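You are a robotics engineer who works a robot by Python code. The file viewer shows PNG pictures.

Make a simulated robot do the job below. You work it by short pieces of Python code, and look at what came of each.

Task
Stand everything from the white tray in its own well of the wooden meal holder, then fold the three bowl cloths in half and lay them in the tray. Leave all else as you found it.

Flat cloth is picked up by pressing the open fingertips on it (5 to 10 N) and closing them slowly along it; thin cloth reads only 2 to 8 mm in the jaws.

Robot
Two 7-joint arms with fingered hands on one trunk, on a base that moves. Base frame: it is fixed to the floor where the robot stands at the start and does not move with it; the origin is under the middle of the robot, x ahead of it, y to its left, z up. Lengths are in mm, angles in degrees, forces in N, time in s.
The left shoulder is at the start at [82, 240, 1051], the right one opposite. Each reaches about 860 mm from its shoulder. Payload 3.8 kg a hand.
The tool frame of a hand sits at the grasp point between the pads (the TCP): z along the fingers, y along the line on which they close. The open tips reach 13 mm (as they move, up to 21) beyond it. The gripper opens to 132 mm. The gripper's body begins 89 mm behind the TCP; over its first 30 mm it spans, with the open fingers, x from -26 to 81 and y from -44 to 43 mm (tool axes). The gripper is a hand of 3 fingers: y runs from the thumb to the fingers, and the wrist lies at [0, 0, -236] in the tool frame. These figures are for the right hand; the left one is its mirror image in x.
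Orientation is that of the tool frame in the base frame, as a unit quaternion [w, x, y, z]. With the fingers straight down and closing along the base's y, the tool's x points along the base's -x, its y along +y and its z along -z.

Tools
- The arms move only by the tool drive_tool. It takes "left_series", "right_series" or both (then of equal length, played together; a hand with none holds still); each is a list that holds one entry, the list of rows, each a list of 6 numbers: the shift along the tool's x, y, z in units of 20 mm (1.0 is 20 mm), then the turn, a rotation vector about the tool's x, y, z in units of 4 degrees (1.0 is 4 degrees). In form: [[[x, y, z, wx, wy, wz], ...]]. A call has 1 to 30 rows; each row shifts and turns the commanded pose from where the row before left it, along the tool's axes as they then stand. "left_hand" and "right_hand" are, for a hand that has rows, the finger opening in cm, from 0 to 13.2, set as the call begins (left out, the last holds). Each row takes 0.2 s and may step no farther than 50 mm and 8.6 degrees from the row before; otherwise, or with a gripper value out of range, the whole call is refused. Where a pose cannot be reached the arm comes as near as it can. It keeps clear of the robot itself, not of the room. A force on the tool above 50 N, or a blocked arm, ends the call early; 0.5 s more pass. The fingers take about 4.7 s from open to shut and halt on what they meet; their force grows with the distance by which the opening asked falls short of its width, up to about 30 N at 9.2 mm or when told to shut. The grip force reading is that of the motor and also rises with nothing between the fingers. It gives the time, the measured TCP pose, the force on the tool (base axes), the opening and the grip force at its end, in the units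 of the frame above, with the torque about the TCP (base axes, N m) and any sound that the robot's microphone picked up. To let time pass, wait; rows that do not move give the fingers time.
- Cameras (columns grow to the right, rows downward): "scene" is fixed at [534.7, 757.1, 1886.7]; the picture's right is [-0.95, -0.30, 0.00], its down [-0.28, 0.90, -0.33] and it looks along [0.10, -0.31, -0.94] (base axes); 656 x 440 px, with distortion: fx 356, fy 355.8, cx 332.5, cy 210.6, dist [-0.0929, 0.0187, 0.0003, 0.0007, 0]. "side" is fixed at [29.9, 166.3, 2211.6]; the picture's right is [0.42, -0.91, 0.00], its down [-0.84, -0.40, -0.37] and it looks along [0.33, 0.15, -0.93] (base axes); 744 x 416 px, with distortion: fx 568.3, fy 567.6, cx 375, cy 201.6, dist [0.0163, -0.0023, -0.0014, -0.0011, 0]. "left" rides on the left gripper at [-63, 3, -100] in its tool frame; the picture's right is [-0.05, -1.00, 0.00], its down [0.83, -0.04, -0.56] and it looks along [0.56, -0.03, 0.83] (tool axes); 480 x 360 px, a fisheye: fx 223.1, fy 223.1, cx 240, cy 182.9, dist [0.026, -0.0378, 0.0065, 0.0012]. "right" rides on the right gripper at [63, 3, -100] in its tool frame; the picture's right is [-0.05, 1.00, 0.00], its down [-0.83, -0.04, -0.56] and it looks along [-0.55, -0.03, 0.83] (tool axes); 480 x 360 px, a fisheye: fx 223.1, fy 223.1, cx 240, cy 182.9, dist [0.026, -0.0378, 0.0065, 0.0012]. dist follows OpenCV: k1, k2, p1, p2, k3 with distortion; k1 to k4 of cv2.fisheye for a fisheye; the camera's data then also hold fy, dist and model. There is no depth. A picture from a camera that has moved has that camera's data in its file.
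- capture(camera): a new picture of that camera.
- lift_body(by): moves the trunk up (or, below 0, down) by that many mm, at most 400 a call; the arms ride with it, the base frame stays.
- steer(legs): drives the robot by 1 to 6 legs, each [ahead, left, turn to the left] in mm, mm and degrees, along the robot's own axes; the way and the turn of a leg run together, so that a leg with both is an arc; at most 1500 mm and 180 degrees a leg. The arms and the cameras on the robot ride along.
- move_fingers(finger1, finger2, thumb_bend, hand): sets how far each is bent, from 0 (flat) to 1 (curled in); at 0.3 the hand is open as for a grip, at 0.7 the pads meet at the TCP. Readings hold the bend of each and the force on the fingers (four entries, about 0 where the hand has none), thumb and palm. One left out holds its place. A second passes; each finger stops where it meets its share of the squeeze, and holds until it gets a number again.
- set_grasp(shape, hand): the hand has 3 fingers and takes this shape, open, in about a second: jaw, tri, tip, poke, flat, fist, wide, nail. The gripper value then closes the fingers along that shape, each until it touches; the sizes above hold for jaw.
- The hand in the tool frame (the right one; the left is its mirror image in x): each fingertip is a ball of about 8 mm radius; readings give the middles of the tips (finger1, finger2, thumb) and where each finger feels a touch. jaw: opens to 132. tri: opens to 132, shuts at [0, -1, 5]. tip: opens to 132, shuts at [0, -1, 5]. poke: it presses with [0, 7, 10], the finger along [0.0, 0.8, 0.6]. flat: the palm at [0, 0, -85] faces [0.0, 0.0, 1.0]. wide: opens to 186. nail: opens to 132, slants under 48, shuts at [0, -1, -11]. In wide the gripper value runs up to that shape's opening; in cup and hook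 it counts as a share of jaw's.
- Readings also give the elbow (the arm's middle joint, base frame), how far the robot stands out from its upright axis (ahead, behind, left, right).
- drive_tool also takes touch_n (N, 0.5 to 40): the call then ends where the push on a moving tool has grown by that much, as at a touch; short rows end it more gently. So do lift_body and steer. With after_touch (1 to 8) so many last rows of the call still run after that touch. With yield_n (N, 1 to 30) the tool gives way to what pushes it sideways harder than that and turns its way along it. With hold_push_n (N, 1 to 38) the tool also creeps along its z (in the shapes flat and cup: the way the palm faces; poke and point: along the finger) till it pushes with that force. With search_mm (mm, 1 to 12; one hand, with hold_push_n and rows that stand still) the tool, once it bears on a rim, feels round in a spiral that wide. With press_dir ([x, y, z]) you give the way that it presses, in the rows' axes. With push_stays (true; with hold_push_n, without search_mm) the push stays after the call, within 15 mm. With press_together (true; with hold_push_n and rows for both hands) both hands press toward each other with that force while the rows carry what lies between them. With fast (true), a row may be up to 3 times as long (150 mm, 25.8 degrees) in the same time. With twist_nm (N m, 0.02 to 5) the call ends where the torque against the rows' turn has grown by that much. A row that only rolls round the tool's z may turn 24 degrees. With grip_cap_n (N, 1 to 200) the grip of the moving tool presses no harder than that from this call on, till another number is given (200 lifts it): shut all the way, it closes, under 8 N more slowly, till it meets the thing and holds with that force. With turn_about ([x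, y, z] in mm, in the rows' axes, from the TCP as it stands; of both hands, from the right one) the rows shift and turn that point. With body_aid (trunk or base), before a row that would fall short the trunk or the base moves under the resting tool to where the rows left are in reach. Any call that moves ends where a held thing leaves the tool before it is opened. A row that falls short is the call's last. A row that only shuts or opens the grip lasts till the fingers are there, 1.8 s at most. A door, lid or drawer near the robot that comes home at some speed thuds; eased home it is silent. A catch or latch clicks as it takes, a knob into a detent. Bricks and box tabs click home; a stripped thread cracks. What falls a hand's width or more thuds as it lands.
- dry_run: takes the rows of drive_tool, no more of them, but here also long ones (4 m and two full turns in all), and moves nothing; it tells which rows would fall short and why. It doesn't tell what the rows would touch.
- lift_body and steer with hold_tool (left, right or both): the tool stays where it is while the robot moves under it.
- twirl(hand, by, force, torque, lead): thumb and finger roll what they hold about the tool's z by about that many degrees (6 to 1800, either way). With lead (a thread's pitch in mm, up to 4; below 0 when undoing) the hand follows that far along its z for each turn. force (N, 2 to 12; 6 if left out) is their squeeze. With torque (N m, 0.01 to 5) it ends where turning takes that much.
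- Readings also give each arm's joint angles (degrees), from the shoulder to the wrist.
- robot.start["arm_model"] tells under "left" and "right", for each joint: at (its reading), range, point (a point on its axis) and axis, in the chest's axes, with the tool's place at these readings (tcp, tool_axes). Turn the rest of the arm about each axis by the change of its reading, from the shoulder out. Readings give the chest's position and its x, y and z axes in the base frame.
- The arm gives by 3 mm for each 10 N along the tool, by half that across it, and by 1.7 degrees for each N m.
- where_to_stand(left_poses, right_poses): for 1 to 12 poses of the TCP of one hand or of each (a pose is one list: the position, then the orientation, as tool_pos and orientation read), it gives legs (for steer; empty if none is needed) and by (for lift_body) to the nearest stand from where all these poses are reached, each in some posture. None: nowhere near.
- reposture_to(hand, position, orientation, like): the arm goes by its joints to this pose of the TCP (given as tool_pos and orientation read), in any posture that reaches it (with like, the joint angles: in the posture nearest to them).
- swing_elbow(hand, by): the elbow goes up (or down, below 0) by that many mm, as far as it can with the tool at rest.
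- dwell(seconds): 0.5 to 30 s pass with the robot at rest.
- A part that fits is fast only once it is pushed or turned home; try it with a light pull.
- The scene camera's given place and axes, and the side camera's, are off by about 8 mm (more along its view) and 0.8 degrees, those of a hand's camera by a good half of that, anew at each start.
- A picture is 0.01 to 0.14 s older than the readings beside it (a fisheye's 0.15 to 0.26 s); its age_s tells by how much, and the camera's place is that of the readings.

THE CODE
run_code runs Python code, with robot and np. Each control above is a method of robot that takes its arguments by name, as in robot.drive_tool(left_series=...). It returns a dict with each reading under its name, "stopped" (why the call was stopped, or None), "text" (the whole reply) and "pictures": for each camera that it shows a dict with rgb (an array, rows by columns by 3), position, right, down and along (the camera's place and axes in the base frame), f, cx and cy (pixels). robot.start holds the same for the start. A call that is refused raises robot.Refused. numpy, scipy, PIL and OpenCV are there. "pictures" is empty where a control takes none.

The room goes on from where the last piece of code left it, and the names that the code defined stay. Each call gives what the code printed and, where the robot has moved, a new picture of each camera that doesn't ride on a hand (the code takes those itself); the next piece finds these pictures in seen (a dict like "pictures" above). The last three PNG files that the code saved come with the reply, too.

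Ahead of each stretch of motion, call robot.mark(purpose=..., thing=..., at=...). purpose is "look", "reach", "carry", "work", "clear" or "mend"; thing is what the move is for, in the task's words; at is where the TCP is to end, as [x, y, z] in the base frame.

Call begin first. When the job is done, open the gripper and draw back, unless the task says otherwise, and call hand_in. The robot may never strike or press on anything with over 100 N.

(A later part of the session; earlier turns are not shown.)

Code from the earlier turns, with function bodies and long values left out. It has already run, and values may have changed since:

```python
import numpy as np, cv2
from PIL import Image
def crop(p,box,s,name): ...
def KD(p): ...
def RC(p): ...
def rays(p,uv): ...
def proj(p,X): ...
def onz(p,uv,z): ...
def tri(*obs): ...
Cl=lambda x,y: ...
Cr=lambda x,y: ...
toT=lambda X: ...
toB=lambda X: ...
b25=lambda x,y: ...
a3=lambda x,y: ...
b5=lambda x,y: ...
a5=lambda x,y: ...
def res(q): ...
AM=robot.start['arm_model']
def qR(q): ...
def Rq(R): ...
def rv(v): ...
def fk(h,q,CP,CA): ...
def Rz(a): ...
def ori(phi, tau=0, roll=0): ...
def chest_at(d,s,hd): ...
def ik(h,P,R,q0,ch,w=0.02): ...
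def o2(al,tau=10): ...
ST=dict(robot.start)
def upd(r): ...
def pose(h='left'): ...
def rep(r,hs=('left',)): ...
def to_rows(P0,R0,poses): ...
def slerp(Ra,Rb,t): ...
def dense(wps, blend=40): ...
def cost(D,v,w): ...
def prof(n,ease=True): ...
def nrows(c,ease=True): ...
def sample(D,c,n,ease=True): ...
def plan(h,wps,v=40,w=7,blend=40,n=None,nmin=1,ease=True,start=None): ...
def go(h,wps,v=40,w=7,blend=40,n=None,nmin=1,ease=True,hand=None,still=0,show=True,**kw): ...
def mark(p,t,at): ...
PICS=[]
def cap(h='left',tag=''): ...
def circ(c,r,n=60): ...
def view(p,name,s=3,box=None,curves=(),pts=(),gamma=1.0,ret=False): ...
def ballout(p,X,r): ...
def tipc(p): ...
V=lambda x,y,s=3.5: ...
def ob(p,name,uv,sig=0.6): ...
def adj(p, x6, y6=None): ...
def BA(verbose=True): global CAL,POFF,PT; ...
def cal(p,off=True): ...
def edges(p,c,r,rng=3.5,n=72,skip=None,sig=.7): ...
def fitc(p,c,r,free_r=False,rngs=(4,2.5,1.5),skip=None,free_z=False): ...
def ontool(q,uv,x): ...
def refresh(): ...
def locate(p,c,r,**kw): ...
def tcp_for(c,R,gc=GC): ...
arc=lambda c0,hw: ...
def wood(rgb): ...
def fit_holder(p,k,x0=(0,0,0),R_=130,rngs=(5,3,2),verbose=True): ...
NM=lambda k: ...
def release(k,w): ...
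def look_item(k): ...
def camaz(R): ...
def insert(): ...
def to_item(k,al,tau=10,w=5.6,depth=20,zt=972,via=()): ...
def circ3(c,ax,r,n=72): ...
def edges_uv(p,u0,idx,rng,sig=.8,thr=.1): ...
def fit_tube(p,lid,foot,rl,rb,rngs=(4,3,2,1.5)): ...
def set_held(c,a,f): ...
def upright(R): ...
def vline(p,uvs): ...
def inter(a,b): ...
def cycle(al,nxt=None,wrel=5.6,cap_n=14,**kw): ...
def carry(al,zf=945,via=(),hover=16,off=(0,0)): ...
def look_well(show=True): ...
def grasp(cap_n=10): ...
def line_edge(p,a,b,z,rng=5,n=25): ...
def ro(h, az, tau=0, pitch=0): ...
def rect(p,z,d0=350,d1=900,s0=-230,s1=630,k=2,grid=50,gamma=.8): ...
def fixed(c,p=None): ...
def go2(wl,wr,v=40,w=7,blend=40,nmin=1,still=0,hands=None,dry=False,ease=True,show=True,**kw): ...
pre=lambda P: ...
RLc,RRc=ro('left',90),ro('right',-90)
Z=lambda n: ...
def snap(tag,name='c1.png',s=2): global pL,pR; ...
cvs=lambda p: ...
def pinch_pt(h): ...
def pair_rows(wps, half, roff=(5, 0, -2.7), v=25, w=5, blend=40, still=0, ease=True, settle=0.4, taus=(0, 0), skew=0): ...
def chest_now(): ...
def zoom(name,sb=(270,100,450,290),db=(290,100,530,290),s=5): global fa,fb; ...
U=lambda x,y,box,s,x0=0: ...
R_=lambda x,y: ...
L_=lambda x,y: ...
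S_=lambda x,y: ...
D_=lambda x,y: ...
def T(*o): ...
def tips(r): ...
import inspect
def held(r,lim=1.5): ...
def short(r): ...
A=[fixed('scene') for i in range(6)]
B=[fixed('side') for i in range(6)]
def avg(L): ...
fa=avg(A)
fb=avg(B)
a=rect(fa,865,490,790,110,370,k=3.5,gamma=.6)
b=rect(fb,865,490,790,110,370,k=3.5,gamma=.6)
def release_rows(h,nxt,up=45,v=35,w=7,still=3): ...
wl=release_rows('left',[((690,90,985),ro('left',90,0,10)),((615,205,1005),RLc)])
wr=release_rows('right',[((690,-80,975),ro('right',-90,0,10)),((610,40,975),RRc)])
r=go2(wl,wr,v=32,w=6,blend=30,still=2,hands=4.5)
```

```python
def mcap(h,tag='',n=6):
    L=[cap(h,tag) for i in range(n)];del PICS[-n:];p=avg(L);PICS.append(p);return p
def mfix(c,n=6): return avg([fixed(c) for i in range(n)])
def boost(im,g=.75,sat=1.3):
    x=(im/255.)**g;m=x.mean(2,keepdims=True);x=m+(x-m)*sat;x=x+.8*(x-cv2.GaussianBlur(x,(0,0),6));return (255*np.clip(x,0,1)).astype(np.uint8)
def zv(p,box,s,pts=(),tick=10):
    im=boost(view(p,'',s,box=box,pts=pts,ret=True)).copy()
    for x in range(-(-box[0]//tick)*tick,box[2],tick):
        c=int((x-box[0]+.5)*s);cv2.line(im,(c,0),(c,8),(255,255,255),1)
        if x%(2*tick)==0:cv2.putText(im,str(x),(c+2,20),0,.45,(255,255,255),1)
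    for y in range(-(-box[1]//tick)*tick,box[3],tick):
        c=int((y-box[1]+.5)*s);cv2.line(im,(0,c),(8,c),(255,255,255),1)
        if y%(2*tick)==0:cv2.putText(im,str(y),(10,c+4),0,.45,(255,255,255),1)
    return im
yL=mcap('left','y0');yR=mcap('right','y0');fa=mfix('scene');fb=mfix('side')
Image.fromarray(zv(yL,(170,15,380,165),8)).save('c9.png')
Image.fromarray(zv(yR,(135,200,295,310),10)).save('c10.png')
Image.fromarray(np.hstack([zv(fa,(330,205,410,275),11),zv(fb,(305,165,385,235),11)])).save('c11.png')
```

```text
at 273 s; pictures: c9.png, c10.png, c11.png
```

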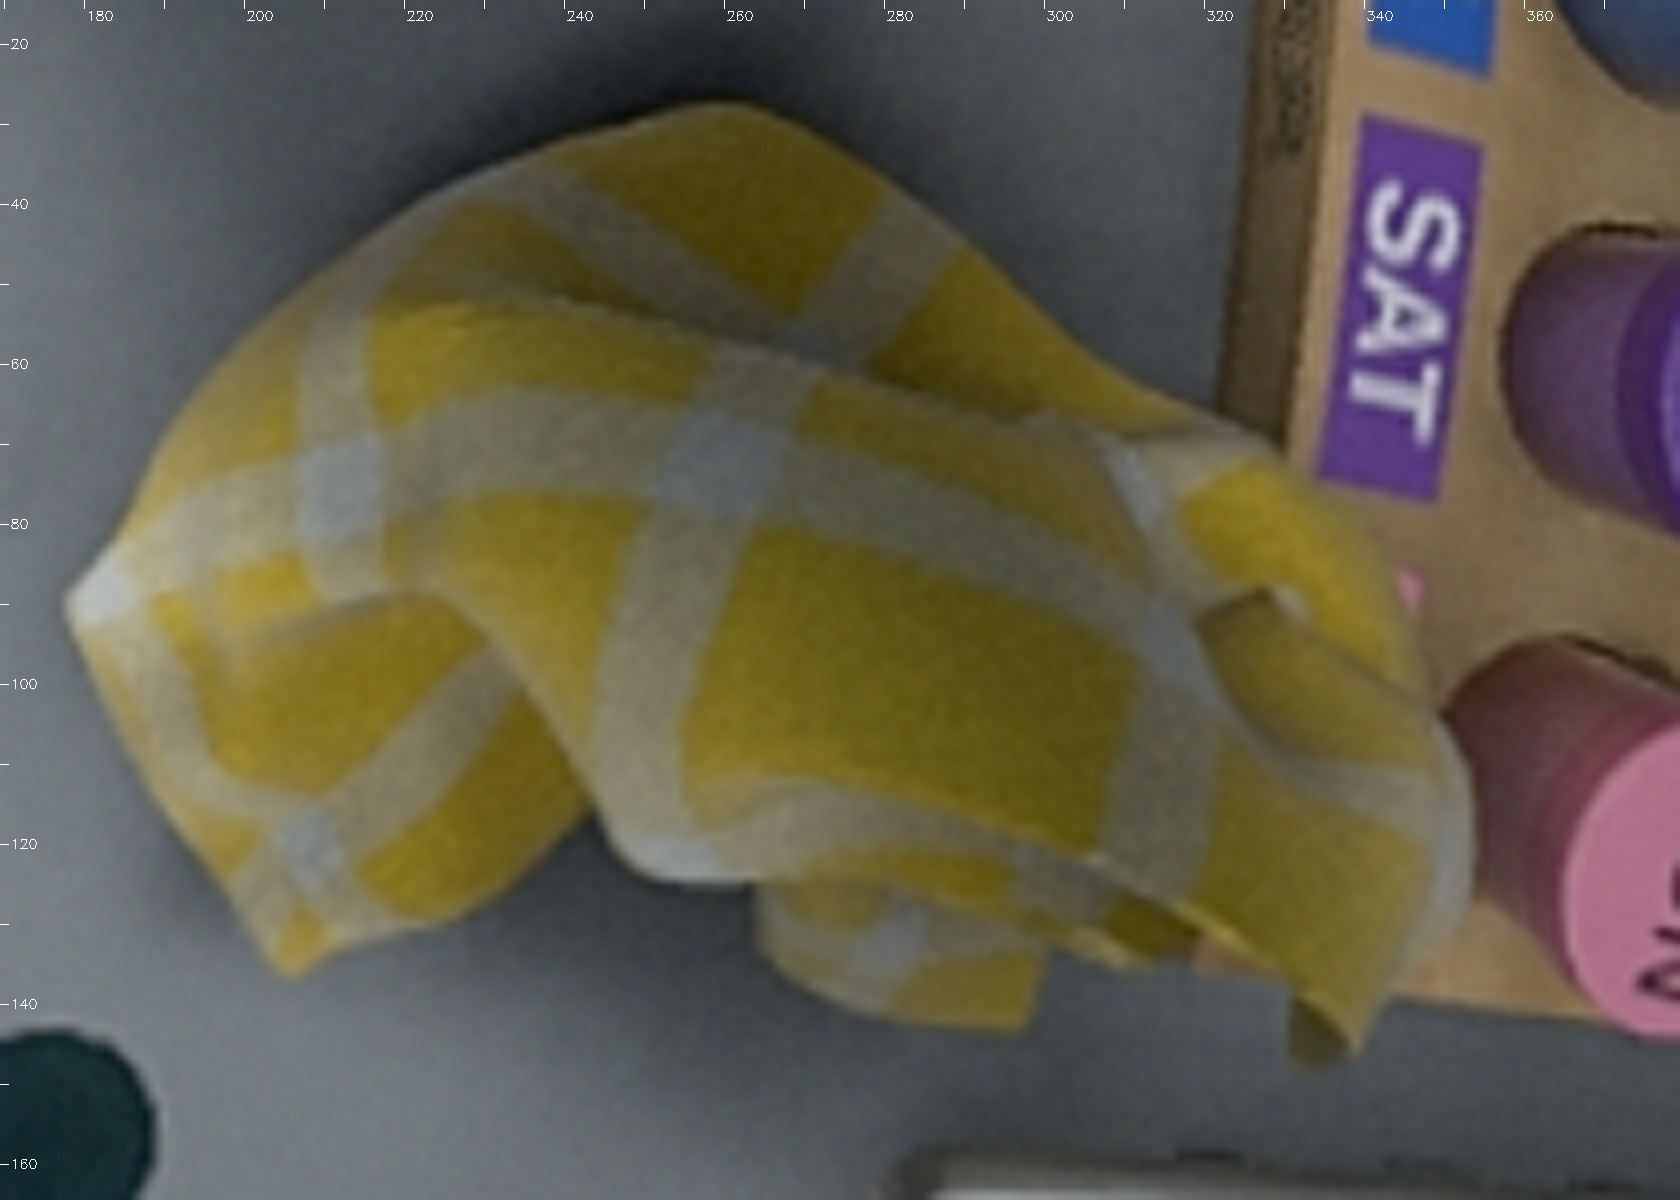

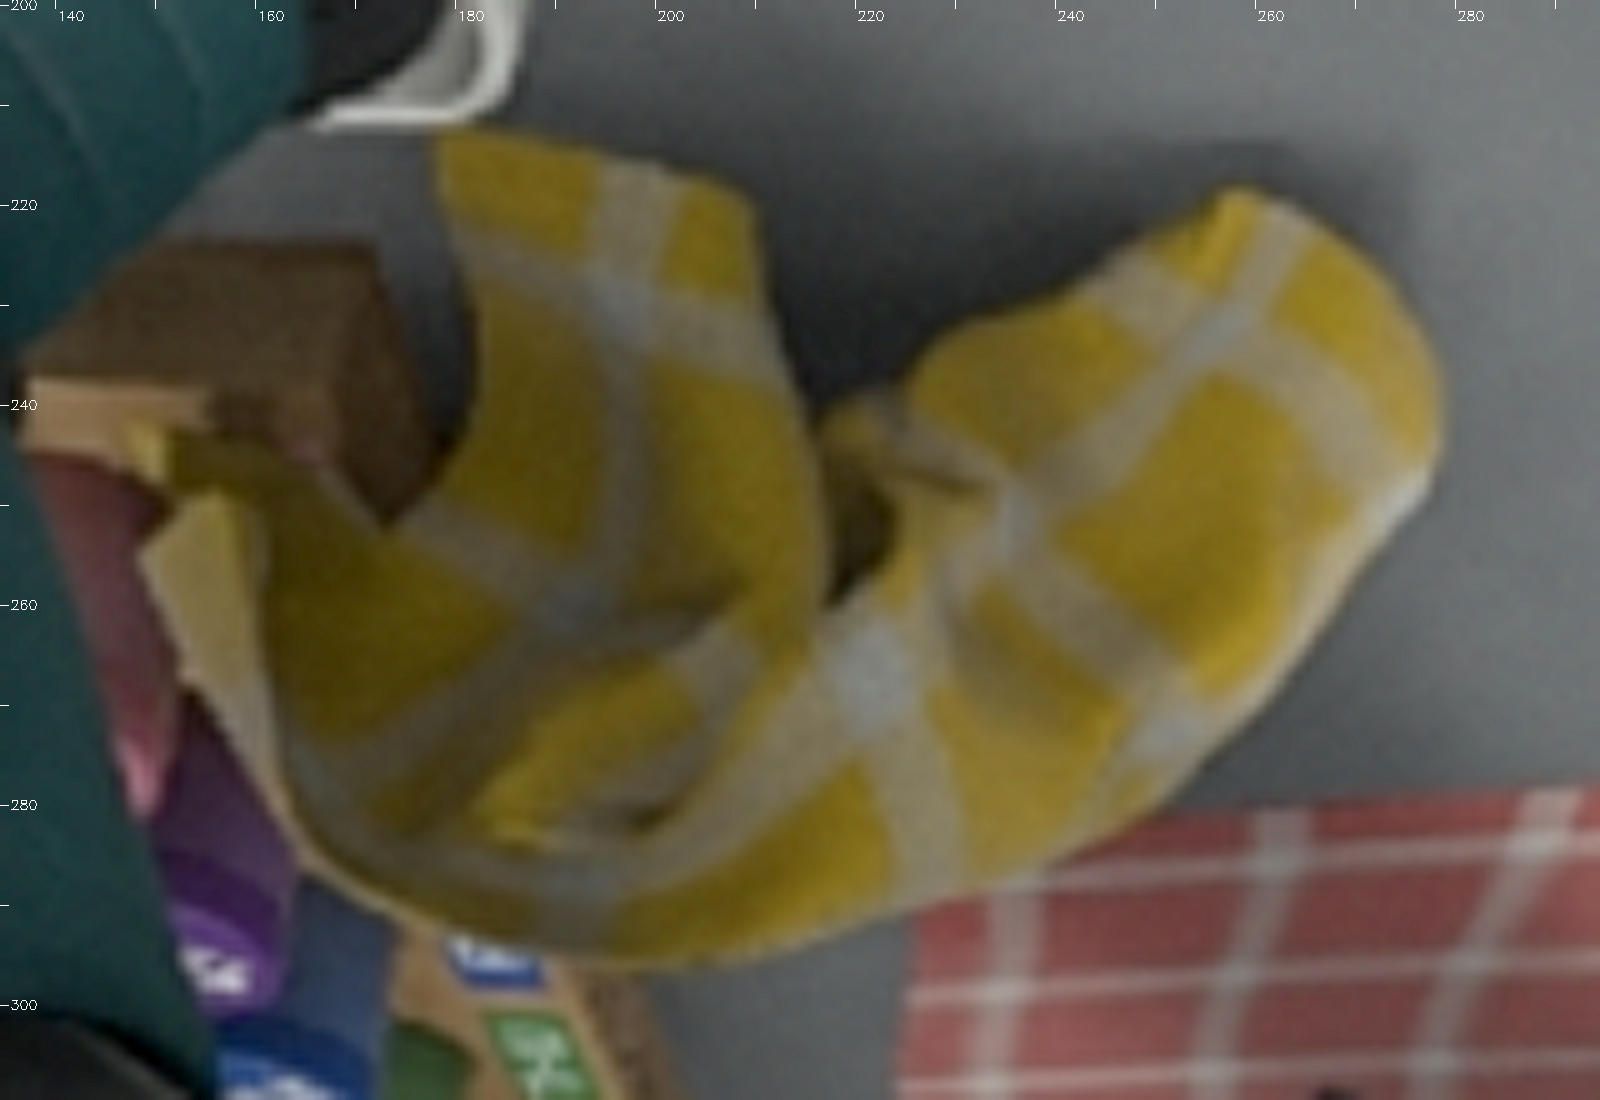

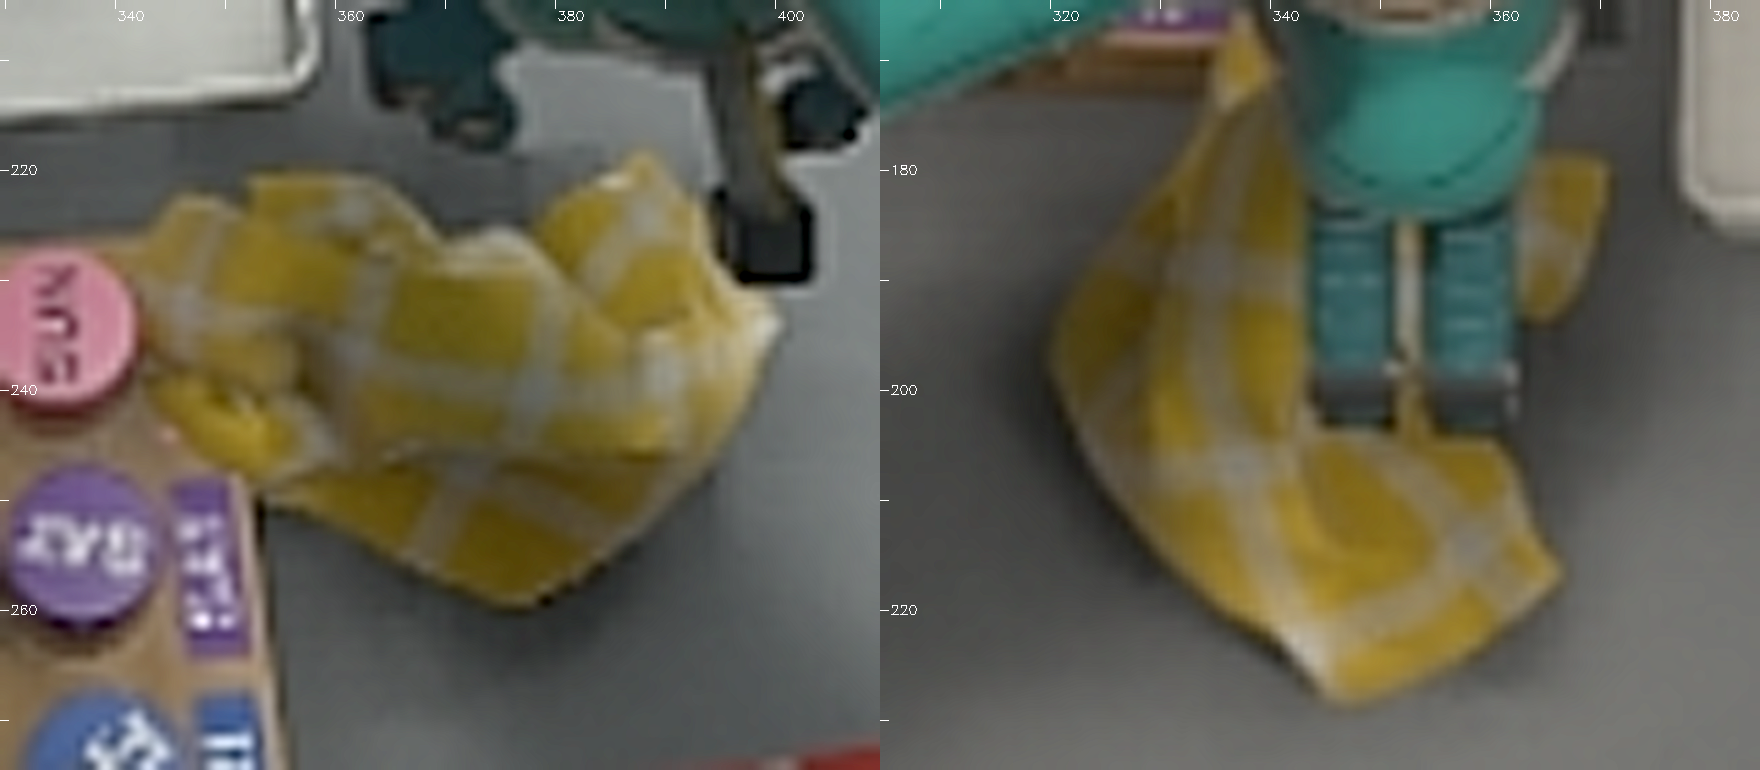

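```python
cL=cal(yL,False);cR=cal(yR,False)
cams=dict(L=cL,R=cR,a=fa,b=fb)
feat=dict(A=dict(L=(205.5,136.5),R=(257,218),a=(388.3,218.5),b=(366.3,216.5)),
a00=dict(L=(209,121),R=(256.5,233),a=(388,224.5),b=(358,214)),
a10=dict(L=(182,88),R=(276,250),a=(398.5,234),b=(344,224)),
a11=dict(L=(212,75),R=(251,273),a=(389.5,238.5),b=(337.5,207)),
a12=dict(L=(259,72),a=(377.5,239.5),b=(335,189)),
a02=dict(L=(252,121),R=(222,267),a=(375.5,227)),
a13=dict(L=(315,95),a=(361.5,237)),
a03=dict(R=(192,287),L=(310,124),a=(364,226)),
a14=dict(L=(348,117),a=(346,232)),
C=dict(R=(148,243),L=(333,147),a=(345,223)),
C2=dict(R=(149,255),L=(339,146)),
B=dict(R=(178,212),L=(297,143),a=(352,220.7),b=(370.5,179)),
a44=dict(R=(196,231),L=(280,132),b=(365,186.5)))
for k,f in feat.items():
    X,e=tri(*[(cams[c],uv) for c,uv in f.items()]);s=''
    if 'L' in f and 'R' in f:
        X2,e2=tri((cL,f['L']),(cR,f['R']));s=f'LR {toT(X2)} {e2:.1f}'
    print(k,toT(X),round(e,1),s)
print(toT(cL['position']),toT(cR['position']))
```

```text
A [585.4 177.2 862.7] 8.6 LR [588.6 172.5 866.4] 5.6
a00 [589.  198.2 869. ] 6.0 LR [591.5 193.3 872.9] 3.5
a10 [561.  233.2 870.2] 4.9 LR [563.5 229.7 874.3] 3.2
a11 [596.3 250.  897.6] 7.0 LR [598.7 245.7 901.6] 4.7
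a12 [632.8 255.9 920.8] 3.9 
a02 [634.4 212.3 913.3] 5.7 LR [635.  208.  915.6] 4.4
a13 [678.7 242.1 925.6] 3.6 
a03 [672.7 217.9 941.6] 4.1 LR [675.  217.3 940.5] 0.8
a14 [719.1 222.6 916.2] 1.4 
C [723.5 184.8 899.6] 10.9 LR [726.8 180.3 899.7] 6.7
C2 [725.  188.  913.3] 5.6 LR [725.  188.  913.3] 5.6
B [693.9 170.2 855.4] 6.1 LR [695.2 165.6 857.9] 3.3
a44 [667.5 185.3 872.7] 7.1 LR [669.7 184.3 874.9] 4.3
[ 615.7  267.5 1102.7] [ 606.6  -24.1 1076. ]
at 273 s; pictures: none, as the robot has not moved
```

```python
print([ (j['range']) for j in AM['left']['joints']] if 'joints' in AM['left'] else AM['left'].keys())
for az in(175,190,205,219):
    print(az);go2([((600,200,985),ro('left',(90+az)/2)),((580,190,945),ro('left',az)),((586,190,877),ro('left',az))],[((670,90,975),ro('right',-90,-20)),((722,150,950),ro('right',-90,-40)),((722,188,905),ro('right',-90,-40))],dry=True)
```

```text
dict_keys(['at', 'range', 'point', 'axis', 'slides', 'tcp', 'tool_axes'])
175
15 every row is in reach
left fingertips at the last pose, as now bent (base frame): [[462.0, 371.0, 872.0], [485.0, 379.0, 872.0], [454.0, 434.0, 873.0]]
right fingertips at the last pose, as now bent (base frame): [[565.0, 439.0, 893.0], [557.0, 456.0, 909.0], [619.0, 471.0, 902.0]]
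190
17 every row is in reach
left fingertips at the last pose, as now bent (base frame): [[471.0, 372.0, 872.0], [491.0, 385.0, 872.0], [447.0, 431.0, 873.0]]
right fingertips at the last pose, as now bent (base frame): [[564.0, 439.0, 893.0], [557.0, 455.0, 909.0], [619.0, 471.0, 902.0]]
205
19 every row is in reach
left fingertips at the last pose, as now bent (base frame): [[479.0, 375.0, 872.0], [495.0, 393.0, 872.0], [441.0, 426.0, 873.0]]
right fingertips at the last pose, as now bent (base frame): [[565.0, 438.0, 893.0], [558.0, 455.0, 909.0], [619.0, 471.0, 902.0]]
219
21 left hand would fall short: row 18, 19 (row 18: joint 1, 7 at its end (1 is at the shoulder); short by 7.0 mm and 5.0 degrees; another posture of the arm reaches the last pose; with body_aid the robot looks for a place from which the rows are in reach)
left fingertips at the last pose, as now bent (base frame): [[486.0, 380.0, 872.0], [497.0, 401.0, 872.0], [436.0, 419.0, 873.0]]
right fingertips at the last pose, as now bent (base frame): [[564.0, 439.0, 893.0], [557.0, 456.0, 909.0], [619.0, 471.0, 902.0]]
at 273 s; pictures: scene, side
```

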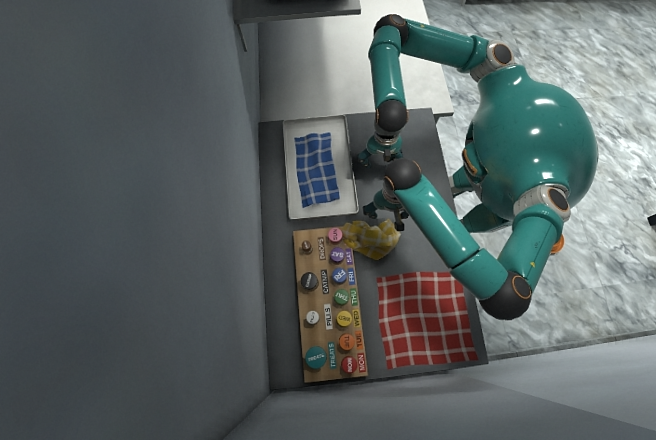

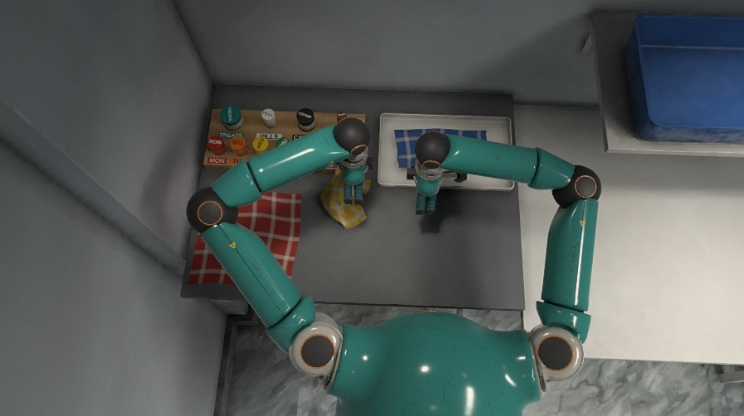

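```python
q,e,pts=ik('left',toB((580,190,945)),ro('left',185),np.array(ST['left_joint angles']),chest_now());print(q,e,[toT(p) for p in pts][3])
if toT(pts[3])[1]<540:
    mark('reach','yellow bowl cloth',(578,188,945))
    r=go2([((598,198,985),ro('left',138)),((578,188,945),ro('left',185))],[((670,85,972),ro('right',-90,-20)),((722,142,950),ro('right',-90,-42))],v=32,w=7.5,still=2)
    yL=mcap('left','y1');yR=mcap('right','y1');fa=mfix('scene');fb=mfix('side')
    Image.fromarray(np.hstack([zv(yL,(0,0,480,360),2,tick=20),zv(yR,(0,0,480,360),2,tick=20)])).save('c12.png')
```

```text
[ 145.7   74.1 -102.2  120.3  -65.1   78.5  164.5] 0.02145867131366303 [ 451.7  456.  1228.7]
t 276.6 stopped: None chest [170.2, 103.2, 1063.7] {}
  left T [578.2 188.1 945.4] z-axis [  -0.2    0.  -100. ] camaz -175.0 F [-0.1  0.1 -0.3] w 45.4 gf 0.0 [0.1, 0.0, 0.0, 0.0, 0.0, 0.0] 
    elbow [ 453.1  455.8 1227. ] q [145.1, 74.0, -101.2, 120.4, -65.1, 78.9, 165.1]
  right T [722.6 142.  949.6] z-axis [ -0.2  66.9 -74.3] camaz -90.3 F [ 0.1 -0.   0. ] w 45.8 gf 0.1 [0.1, 0.1, 0.0, 0.1, 0.1, 0.0] 
    elbow [ 563.4 -262.  1064.9] q [110.6, 39.3, -60.2, 78.5, 105.6, -64.8, -119.4]
at 277 s; pictures: scene, side, c12.png
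```

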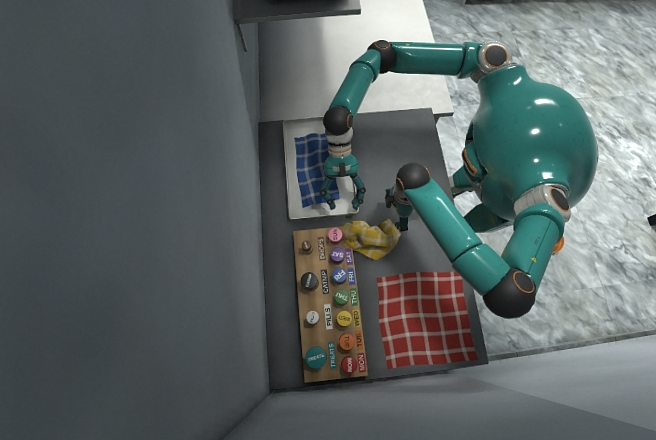

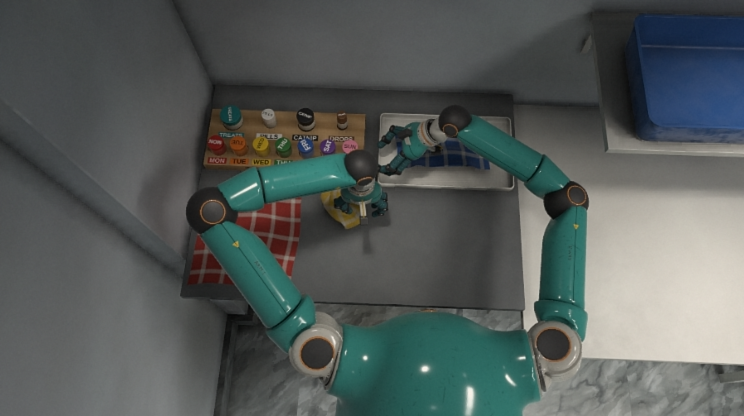

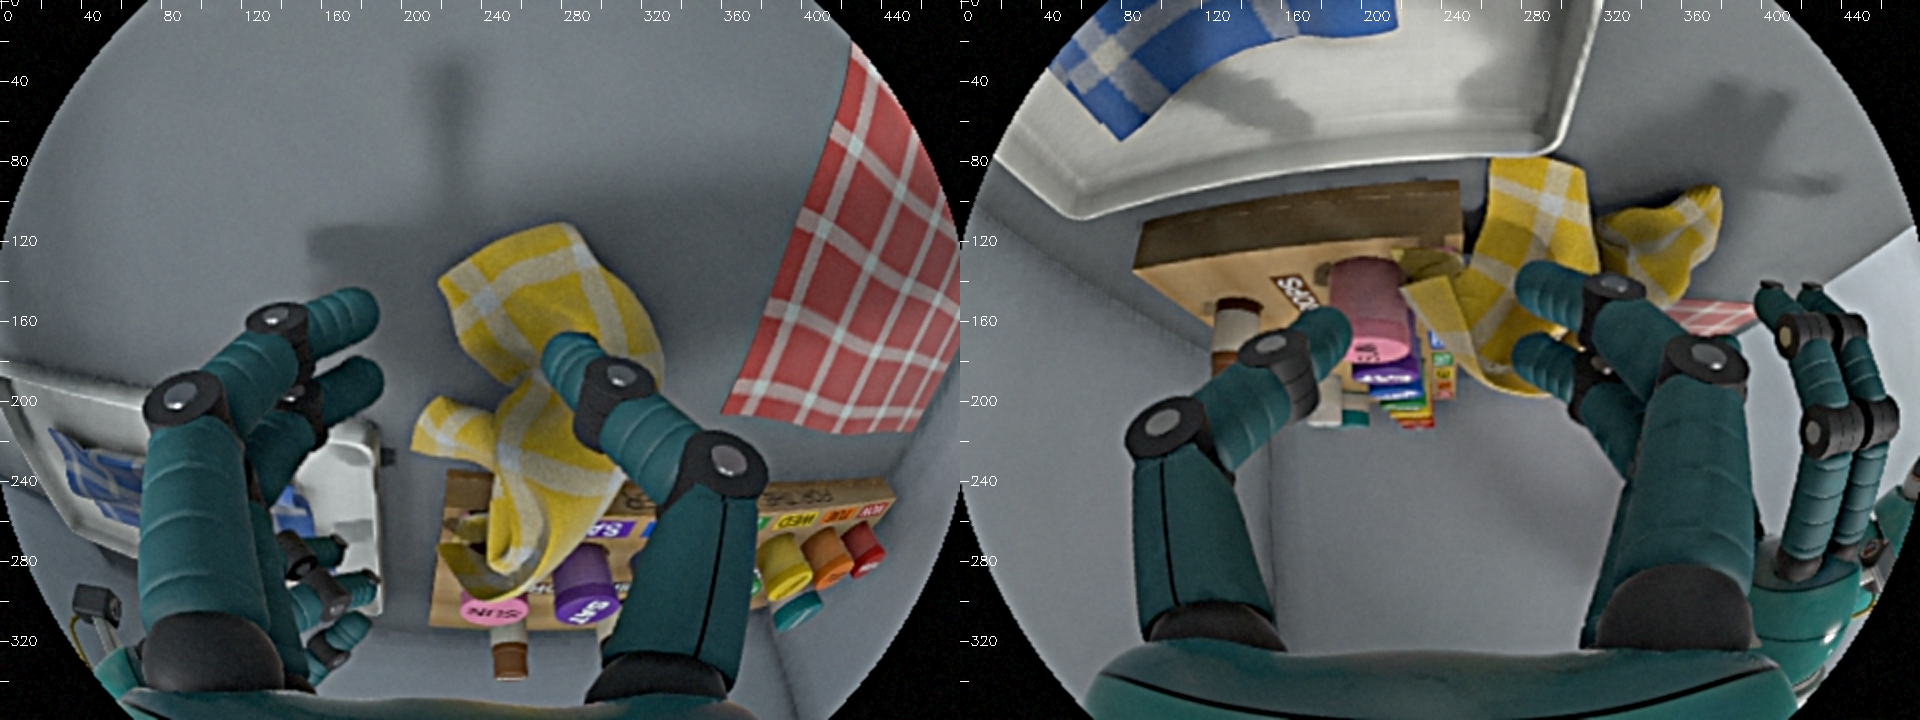

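```python
a=zv(yL,(190,100,350,320),5);b=zv(yR,(180,70,390,210),5)
Image.fromarray(np.ascontiguousarray(a)).save('c13.png');Image.fromarray(zv(yR,(195,70,325,205),9)).save('c14.png');Image.fromarray(zv(yL,(195,220,305,315),12)).save('c15.png')
```

```text
at 277 s; pictures: c13.png, c14.png, c15.png
```

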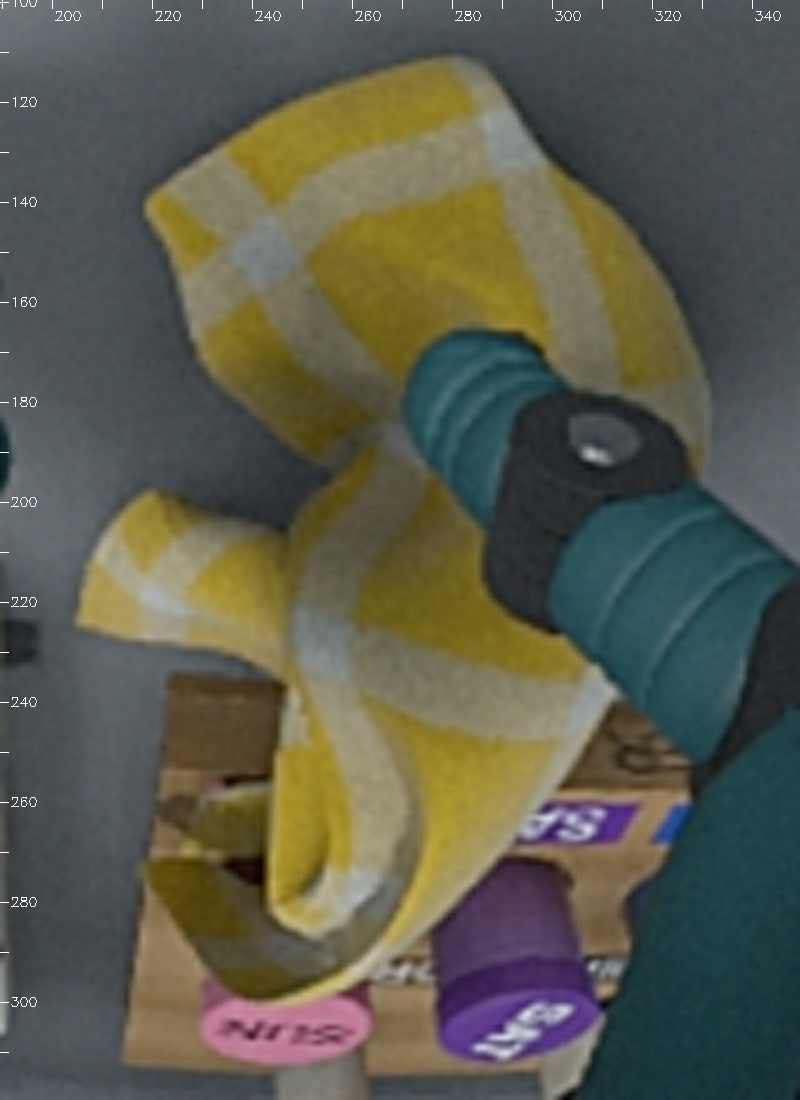

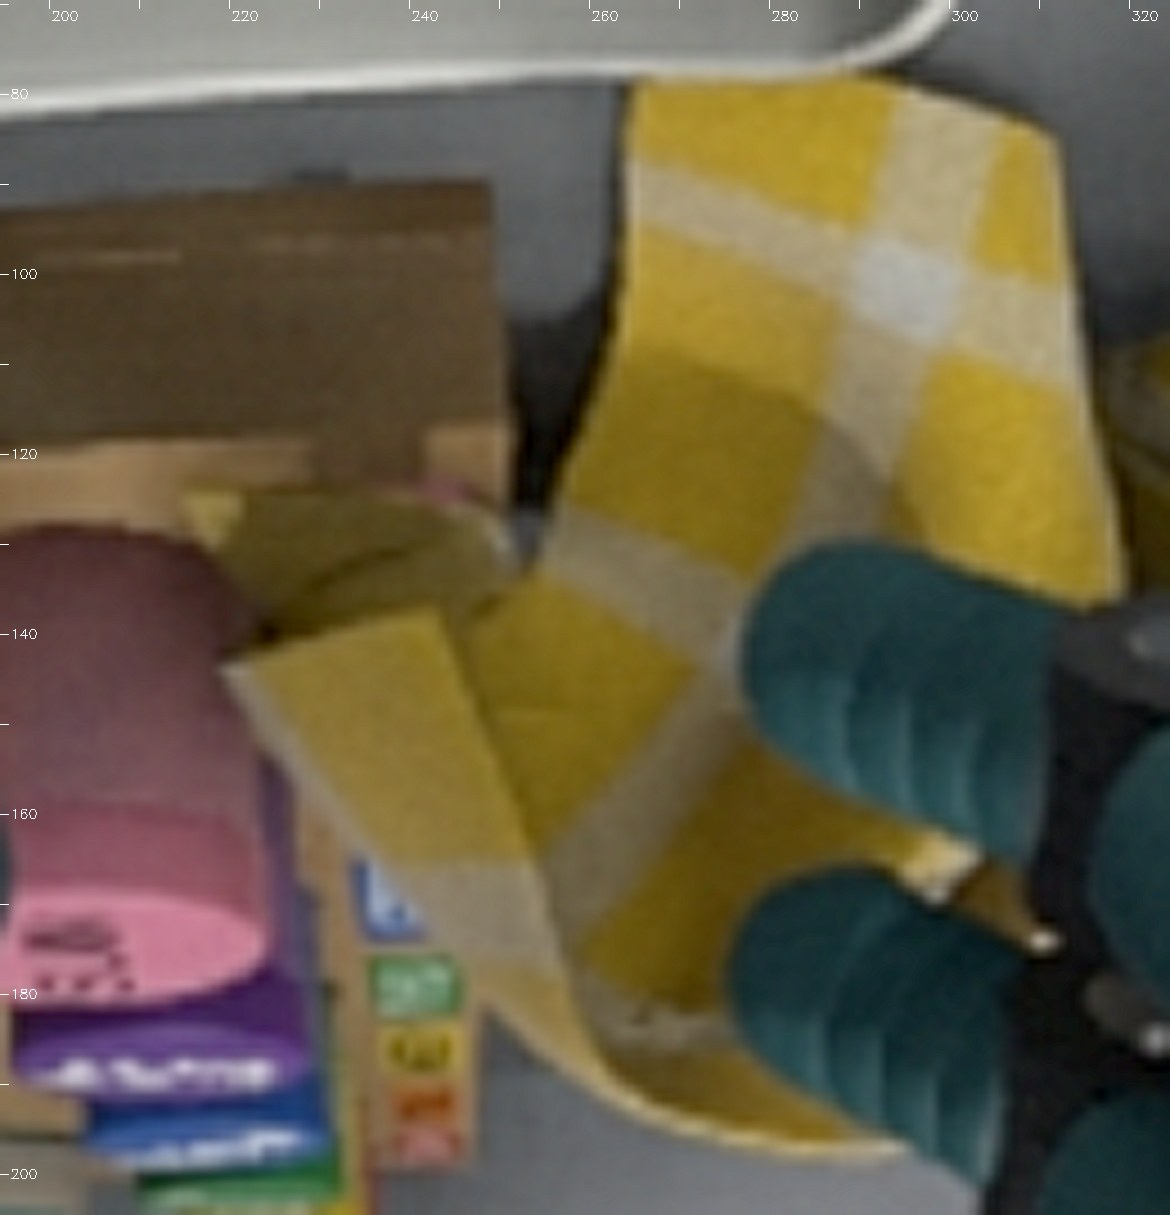

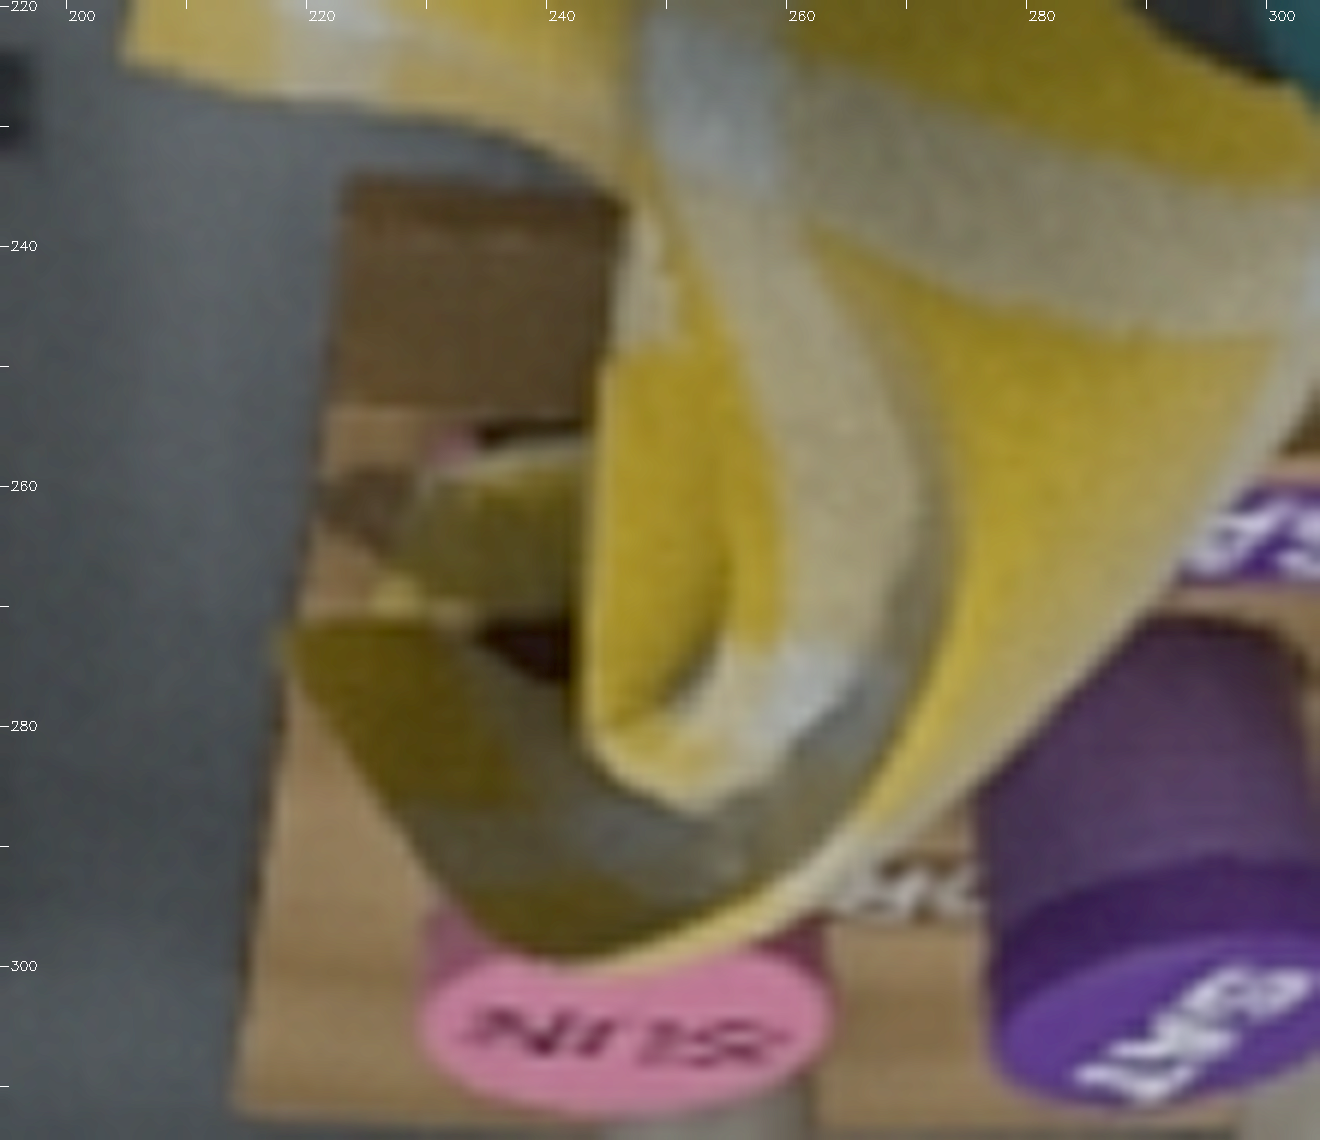

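```python
y0L,y0R=cL,cR;y1L=cal(yL,False);y1R=cal(yR,False)
cams=dict(L=y1L,R=y1R,l=y0L,r=y0R)
feat=dict(hold=dict(R=(251,116.5),L=(222,253.5),r=(167,237.5)),
holdb=dict(R=(249,89.5),L=(223.5,234.5),r=(172,224)),
T1=dict(R=(243,137.5),L=(218,272),r=(158,248)),
T2=dict(R=(219,143),r=(148.5,255),l=(339,146)),
S1=dict(R=(255,171),L=(230,290),l=(312,127)),
E=dict(R=(215,124),L=(226,270),r=(147.5,242.5)),
A=dict(L=(218,141),l=(205.5,136.5),r=(257,218)),
a00=dict(L=(242,150),l=(209,121),r=(256.5,233)),
a10=dict(L=(292,128),l=(182,88),r=(276,250)),
a01=dict(L=(269,188),r=(236,251)),
a02=dict(L=(254,229),l=(252,121),r=(222,267)),
a12=dict(L=(308,241),l=(259,72)),
a03=dict(L=(262,277),r=(206,264)),
a03b=dict(L=(262,277),r=(192,287)),
a03c=dict(L=(262,277),r=(190,282)),
X1=dict(L=(250,291),r=(165,276)),
X2=dict(L=(250,291),r=(192,287)),
B=dict(L=(205,225),l=(297,143),r=(178,212)),
a44=dict(L=(222,220),R=(295,102),r=(196,231),l=(280,132)),
a34=dict(R=(277,140),r=(191,260)),
flap=dict(L=(243,280),r=(182,281),l=(311,135)),
)
FT={}
for k,f in feat.items():
    X,e=tri(*[(cams[c],uv) for c,uv in f.items()]);FT[k]=toT(X);print(k,toT(X),round(e,1))
print('SUN top',toT(tri((y1L,(246,305)),(y1R,(209,175)),(y0L,(381,124)))[0]))
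```

```text
hold [714.3 189.5 885. ] 2.1
holdb [714.3 190.4 856.3] 1.4
T1 [721.2 186.9 905.8] 2.1
T2 [732.  188.2 909.1] 9.8
S1 [700.6 204.2 928.9] 19.4
E [745.3 197.5 886.7] 1.2
A [589.6 173.3 867.7] 6.4
a00 [592.4 194.  874.2] 4.2
a10 [565.2 230.1 876.7] 4.3
a01 [624.6 223.8 879. ] 1.5
a02 [635.9 208.9 918.4] 5.5
a12 [632.6 251.9 934.3] 1.5
a03 [666.4 214.  927.5] 18.0
a03b [677.9 223.5 938.1] 0.8
a03c [682.5 224.2 932.6] 3.0
X1 [716.  219.4 928.8] 3.1
X2 [675.4 210.8 949.5] 4.9
B [695.8 166.6 860. ] 4.4
a44 [672.4 185.3 874. ] 6.9
a34 [687.6 230.8 888.3] 0.4
flap [682.3 207.1 938.8] 4.6
SUN top [753.7 222.2 926.6]
at 277 s; pictures: none, as the robot has not moved
```

```python
for k,f in dict(A=((218,141),(205.5,136.5)),a00=((242,150),(209,121)),a10=((292,128),(182,88)),B=((205,225),(297,143)),eAC=((228,169),(216,132))).items():
    X,e=tri((y1L,f[0]),(y0L,f[1]));print(k,toT(X),round(e,1))
print('D bit',toT(onz(y0R,(218,243),864)[0]))
for z in (1150,1205):
  for pit in(0,25):
    print(z,pit);go2([((588,193,880),ro('left',185)),((560,170,1000),ro('left',170,0,pit/3)),((540,90,z),ro('left',100,0,pit))],[((700,60,990),ro('right',-90,-45)),((620,-100,1020),ro('right',-90,-50)),((540,-170,1030),ro('right',-90,-55))],dry=True)
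```

```text
A [585.6 176.3 879.6] 1.7
a00 [589.8 195.6 882.9] 1.1
a10 [564.2 230.4 886. ] 1.7
B [688.9 169.8 869.5] 1.3
eAC [599.  187.5 897.4] 2.8
D bit [649.8 221.8 864. ]
1150 0
16 every row is in reach
left fingertips at the last pose, as now bent (base frame): [[428.0, 288.0, 1145.0], [442.0, 267.0, 1145.0], [487.0, 311.0, 1146.0]]
right fingertips at the last pose, as now bent (base frame): [[536.0, 40.0, 1017.0], [530.0, 53.0, 1036.0], [591.0, 71.0, 1027.0]]
1150 25
16 every row is in reach
left fingertips at the last pose, as now bent (base frame): [[433.0, 290.0, 1132.0], [446.0, 269.0, 1133.0], [486.0, 311.0, 1159.0]]
right fingertips at the last pose, as now bent (base frame): [[536.0, 40.0, 1017.0], [530.0, 53.0, 1036.0], [591.0, 71.0, 1027.0]]
1205 0
16 every row is in reach
left fingertips at the last pose, as now bent (base frame): [[428.0, 288.0, 1200.0], [441.0, 267.0, 1200.0], [487.0, 311.0, 1201.0]]
right fingertips at the last pose, as now bent (base frame): [[536.0, 40.0, 1017.0], [530.0, 53.0, 1036.0], [591.0, 71.0, 1027.0]]
1205 25
16 every row is in reach
left fingertips at the last pose, as now bent (base frame): [[433.0, 290.0, 1186.0], [446.0, 269.0, 1188.0], [486.0, 311.0, 1214.0]]
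right fingertips at the last pose, as now bent (base frame): [[536.0, 40.0, 1017.0], [530.0, 53.0, 1036.0], [591.0, 71.0, 1027.0]]
at 277 s; pictures: scene, side
```

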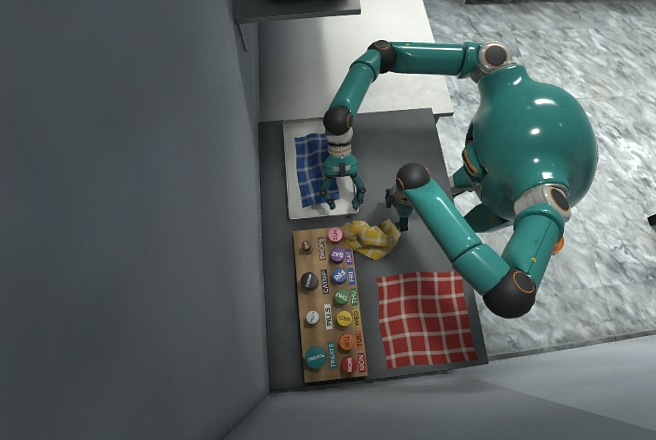

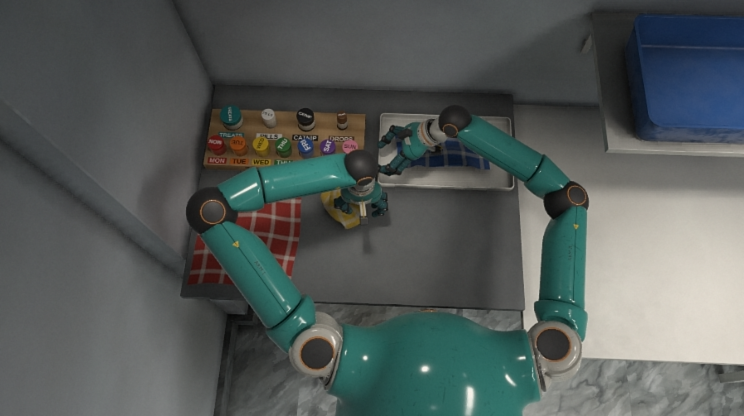

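```python
Image.fromarray(zv(yR,(305,70,405,165),11)).save('c16.png')
print(toT(y1R['position']))
for k,f in dict(A=dict(R=(377,92),L=(218,141),l=(205.5,136.5),r=(257,218))).items():
    for ks in('RL','Rl','Rr','Lr','lr'):
        X,e=tri(*[(cams[c],f[c]) for c in ks]);print(ks,toT(X),round(e,1))
print('B',[ (ks,toT(tri(*[(cams[c],feat['B'][c]) for c in ks])[0])) for ks in('Ll','Lr','lr')])
print('holdb',[ (ks,toT(tri(*[(cams[c],feat['holdb'][c]) for c in ks])[0])) for ks in('RL','Lr','Rr')])
```

```text
[719.6  26.7 982. ]
RL [594.3 174.7 862.6] 0.5
Rl [587.7 174.6 862.7] 6.0
Rr [593.9 175.9 862. ] 0.1
Lr [593.8 174.4 863.2] 0.1
lr [588.6 172.5 866.4] 5.6
B [('Ll', array([688.9, 169.8, 869.5])), ('Lr', array([699.9, 167.5, 857.9])), ('lr', array([695.2, 165.6, 857.9]))]
holdb [('RL', array([714.8, 190.2, 856.2])), ('Lr', array([714. , 190.5, 857.2])), ('Rr', array([714.2, 191.7, 854.4]))]
at 277 s; pictures: c16.png
```

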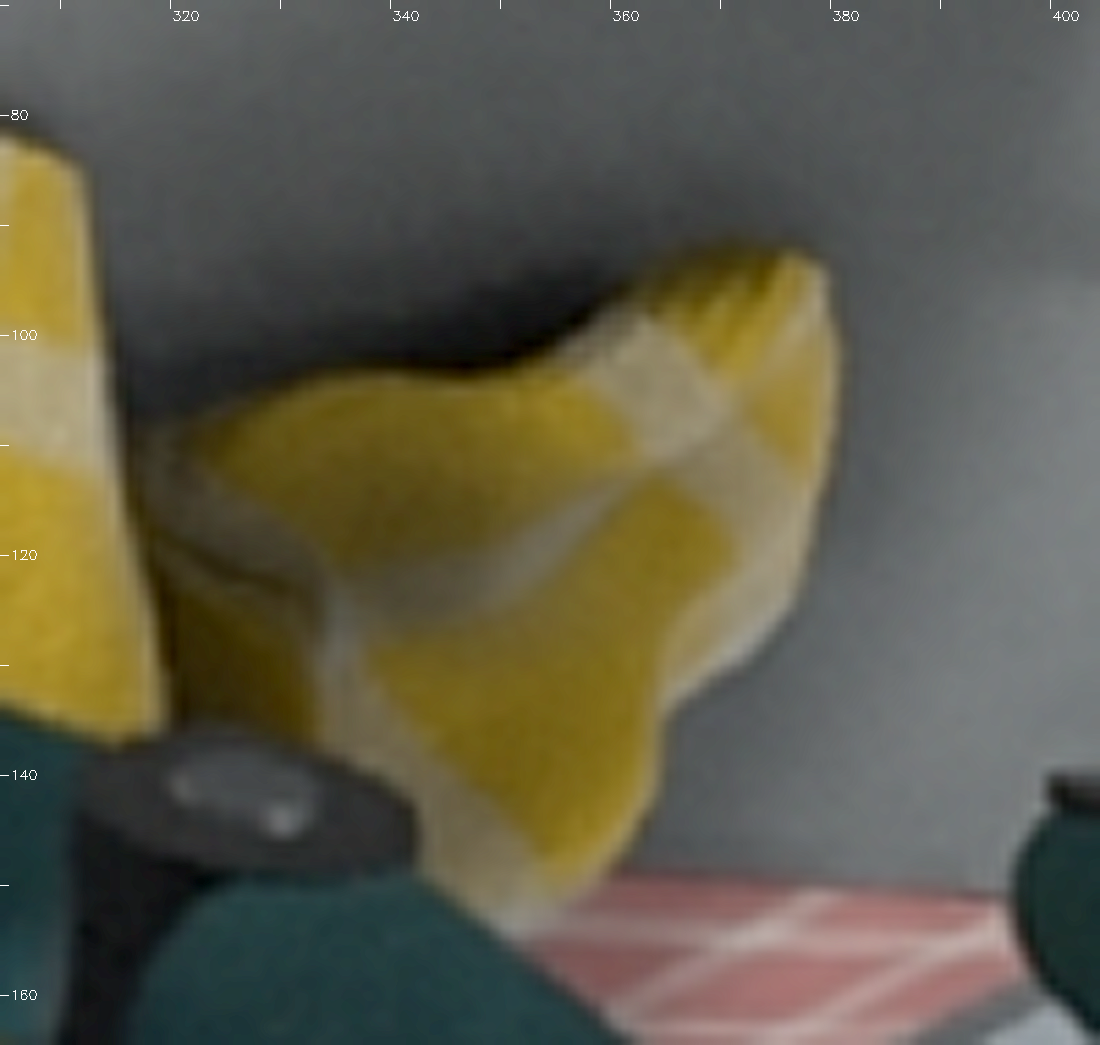

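```python
print(toT(onz(y1L,(218,141),862)[0]),toT(onz(y1L,(242,150),873)[0]))
RA=ro('left',185)
# thumb a little lower than the fingers
RA=rv(RA[:,0]*np.radians(1.0)*np.sign(-(rv(RA[:,0]*.02)@RA@np.array([0,-25,4.]))[2]+(RA@np.array([0,-25,4.]))[2]))@RA
print([toT(RA@np.array(t)) for t in([0,-25,4.],[12,25,5.])])
mark('reach','yellow bowl cloth',(594,192,876))
r=go('left',[((592,192,915),RA),((594,192,882),RA)],v=18,hand=3.4,still=0)
r=upd(robot.drive_tool(left_series=Z(5),hold_push_n=5));rep(r);tips(r)
yL=mcap('left','y2',3);yR=mcap('right','y2',3)
Image.fromarray(np.hstack([zv(yL,(130,70,350,260),4,tick=20),zv(yR,(220,40,440,230),4,tick=20)])).save('c17.png')
```

```text
[594.2 174.3 862. ] [595.1 195.5 873. ]
[array([-2.2, 24.8, -4.4]), array([ 14.1, -23.9,  -4.6])]
t 278.1 stopped: None chest [170.5, 103.4, 1062.8] {}
  left T [593.8 192.2 881.4] z-axis [   0.1   -1.6 -100. ] camaz -174.9 F [-0.2 -0.1 -0.4] w 33.9 gf 0.1 [0.0, 0.1, 0.0, 0.0, 0.0, 0.1] 
    elbow [ 468.9  454.6 1202.9] q [138.9, 72.4, -105.7, 120.6, -72.6, 70.7, 165.0]
t 279.4 stopped: None chest [170.4, 103.3, 1062.8] {}
  left T [594.1 192.3 877.9] z-axis [   0.6   -1.3 -100. ] camaz -174.9 F [1.1 0.4 4.4] w 34.2 gf 0.0 [0.0, 0.1, 0.0, 0.0, 0.0, 0.0] 
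    elbow [ 470.9  453.8 1201.8] q [138.5, 72.2, -105.8, 120.8, -73.3, 70.4, 165.4]
   left 34.2 0.0 [[-11.9, 25.0, 4.6], [11.5, 24.1, 4.7], [-0.4, -26.0, 4.3]] [0.6, 0.6, 0.59]
   right 45.8 0.1 [[11.9, 31.3, 5.0], [-12.1, 30.2, 5.2], [-0.5, -32.9, 3.8]] [0.56, 0.56, 0.56]
at 279 s; pictures: scene, side, c17.png
```

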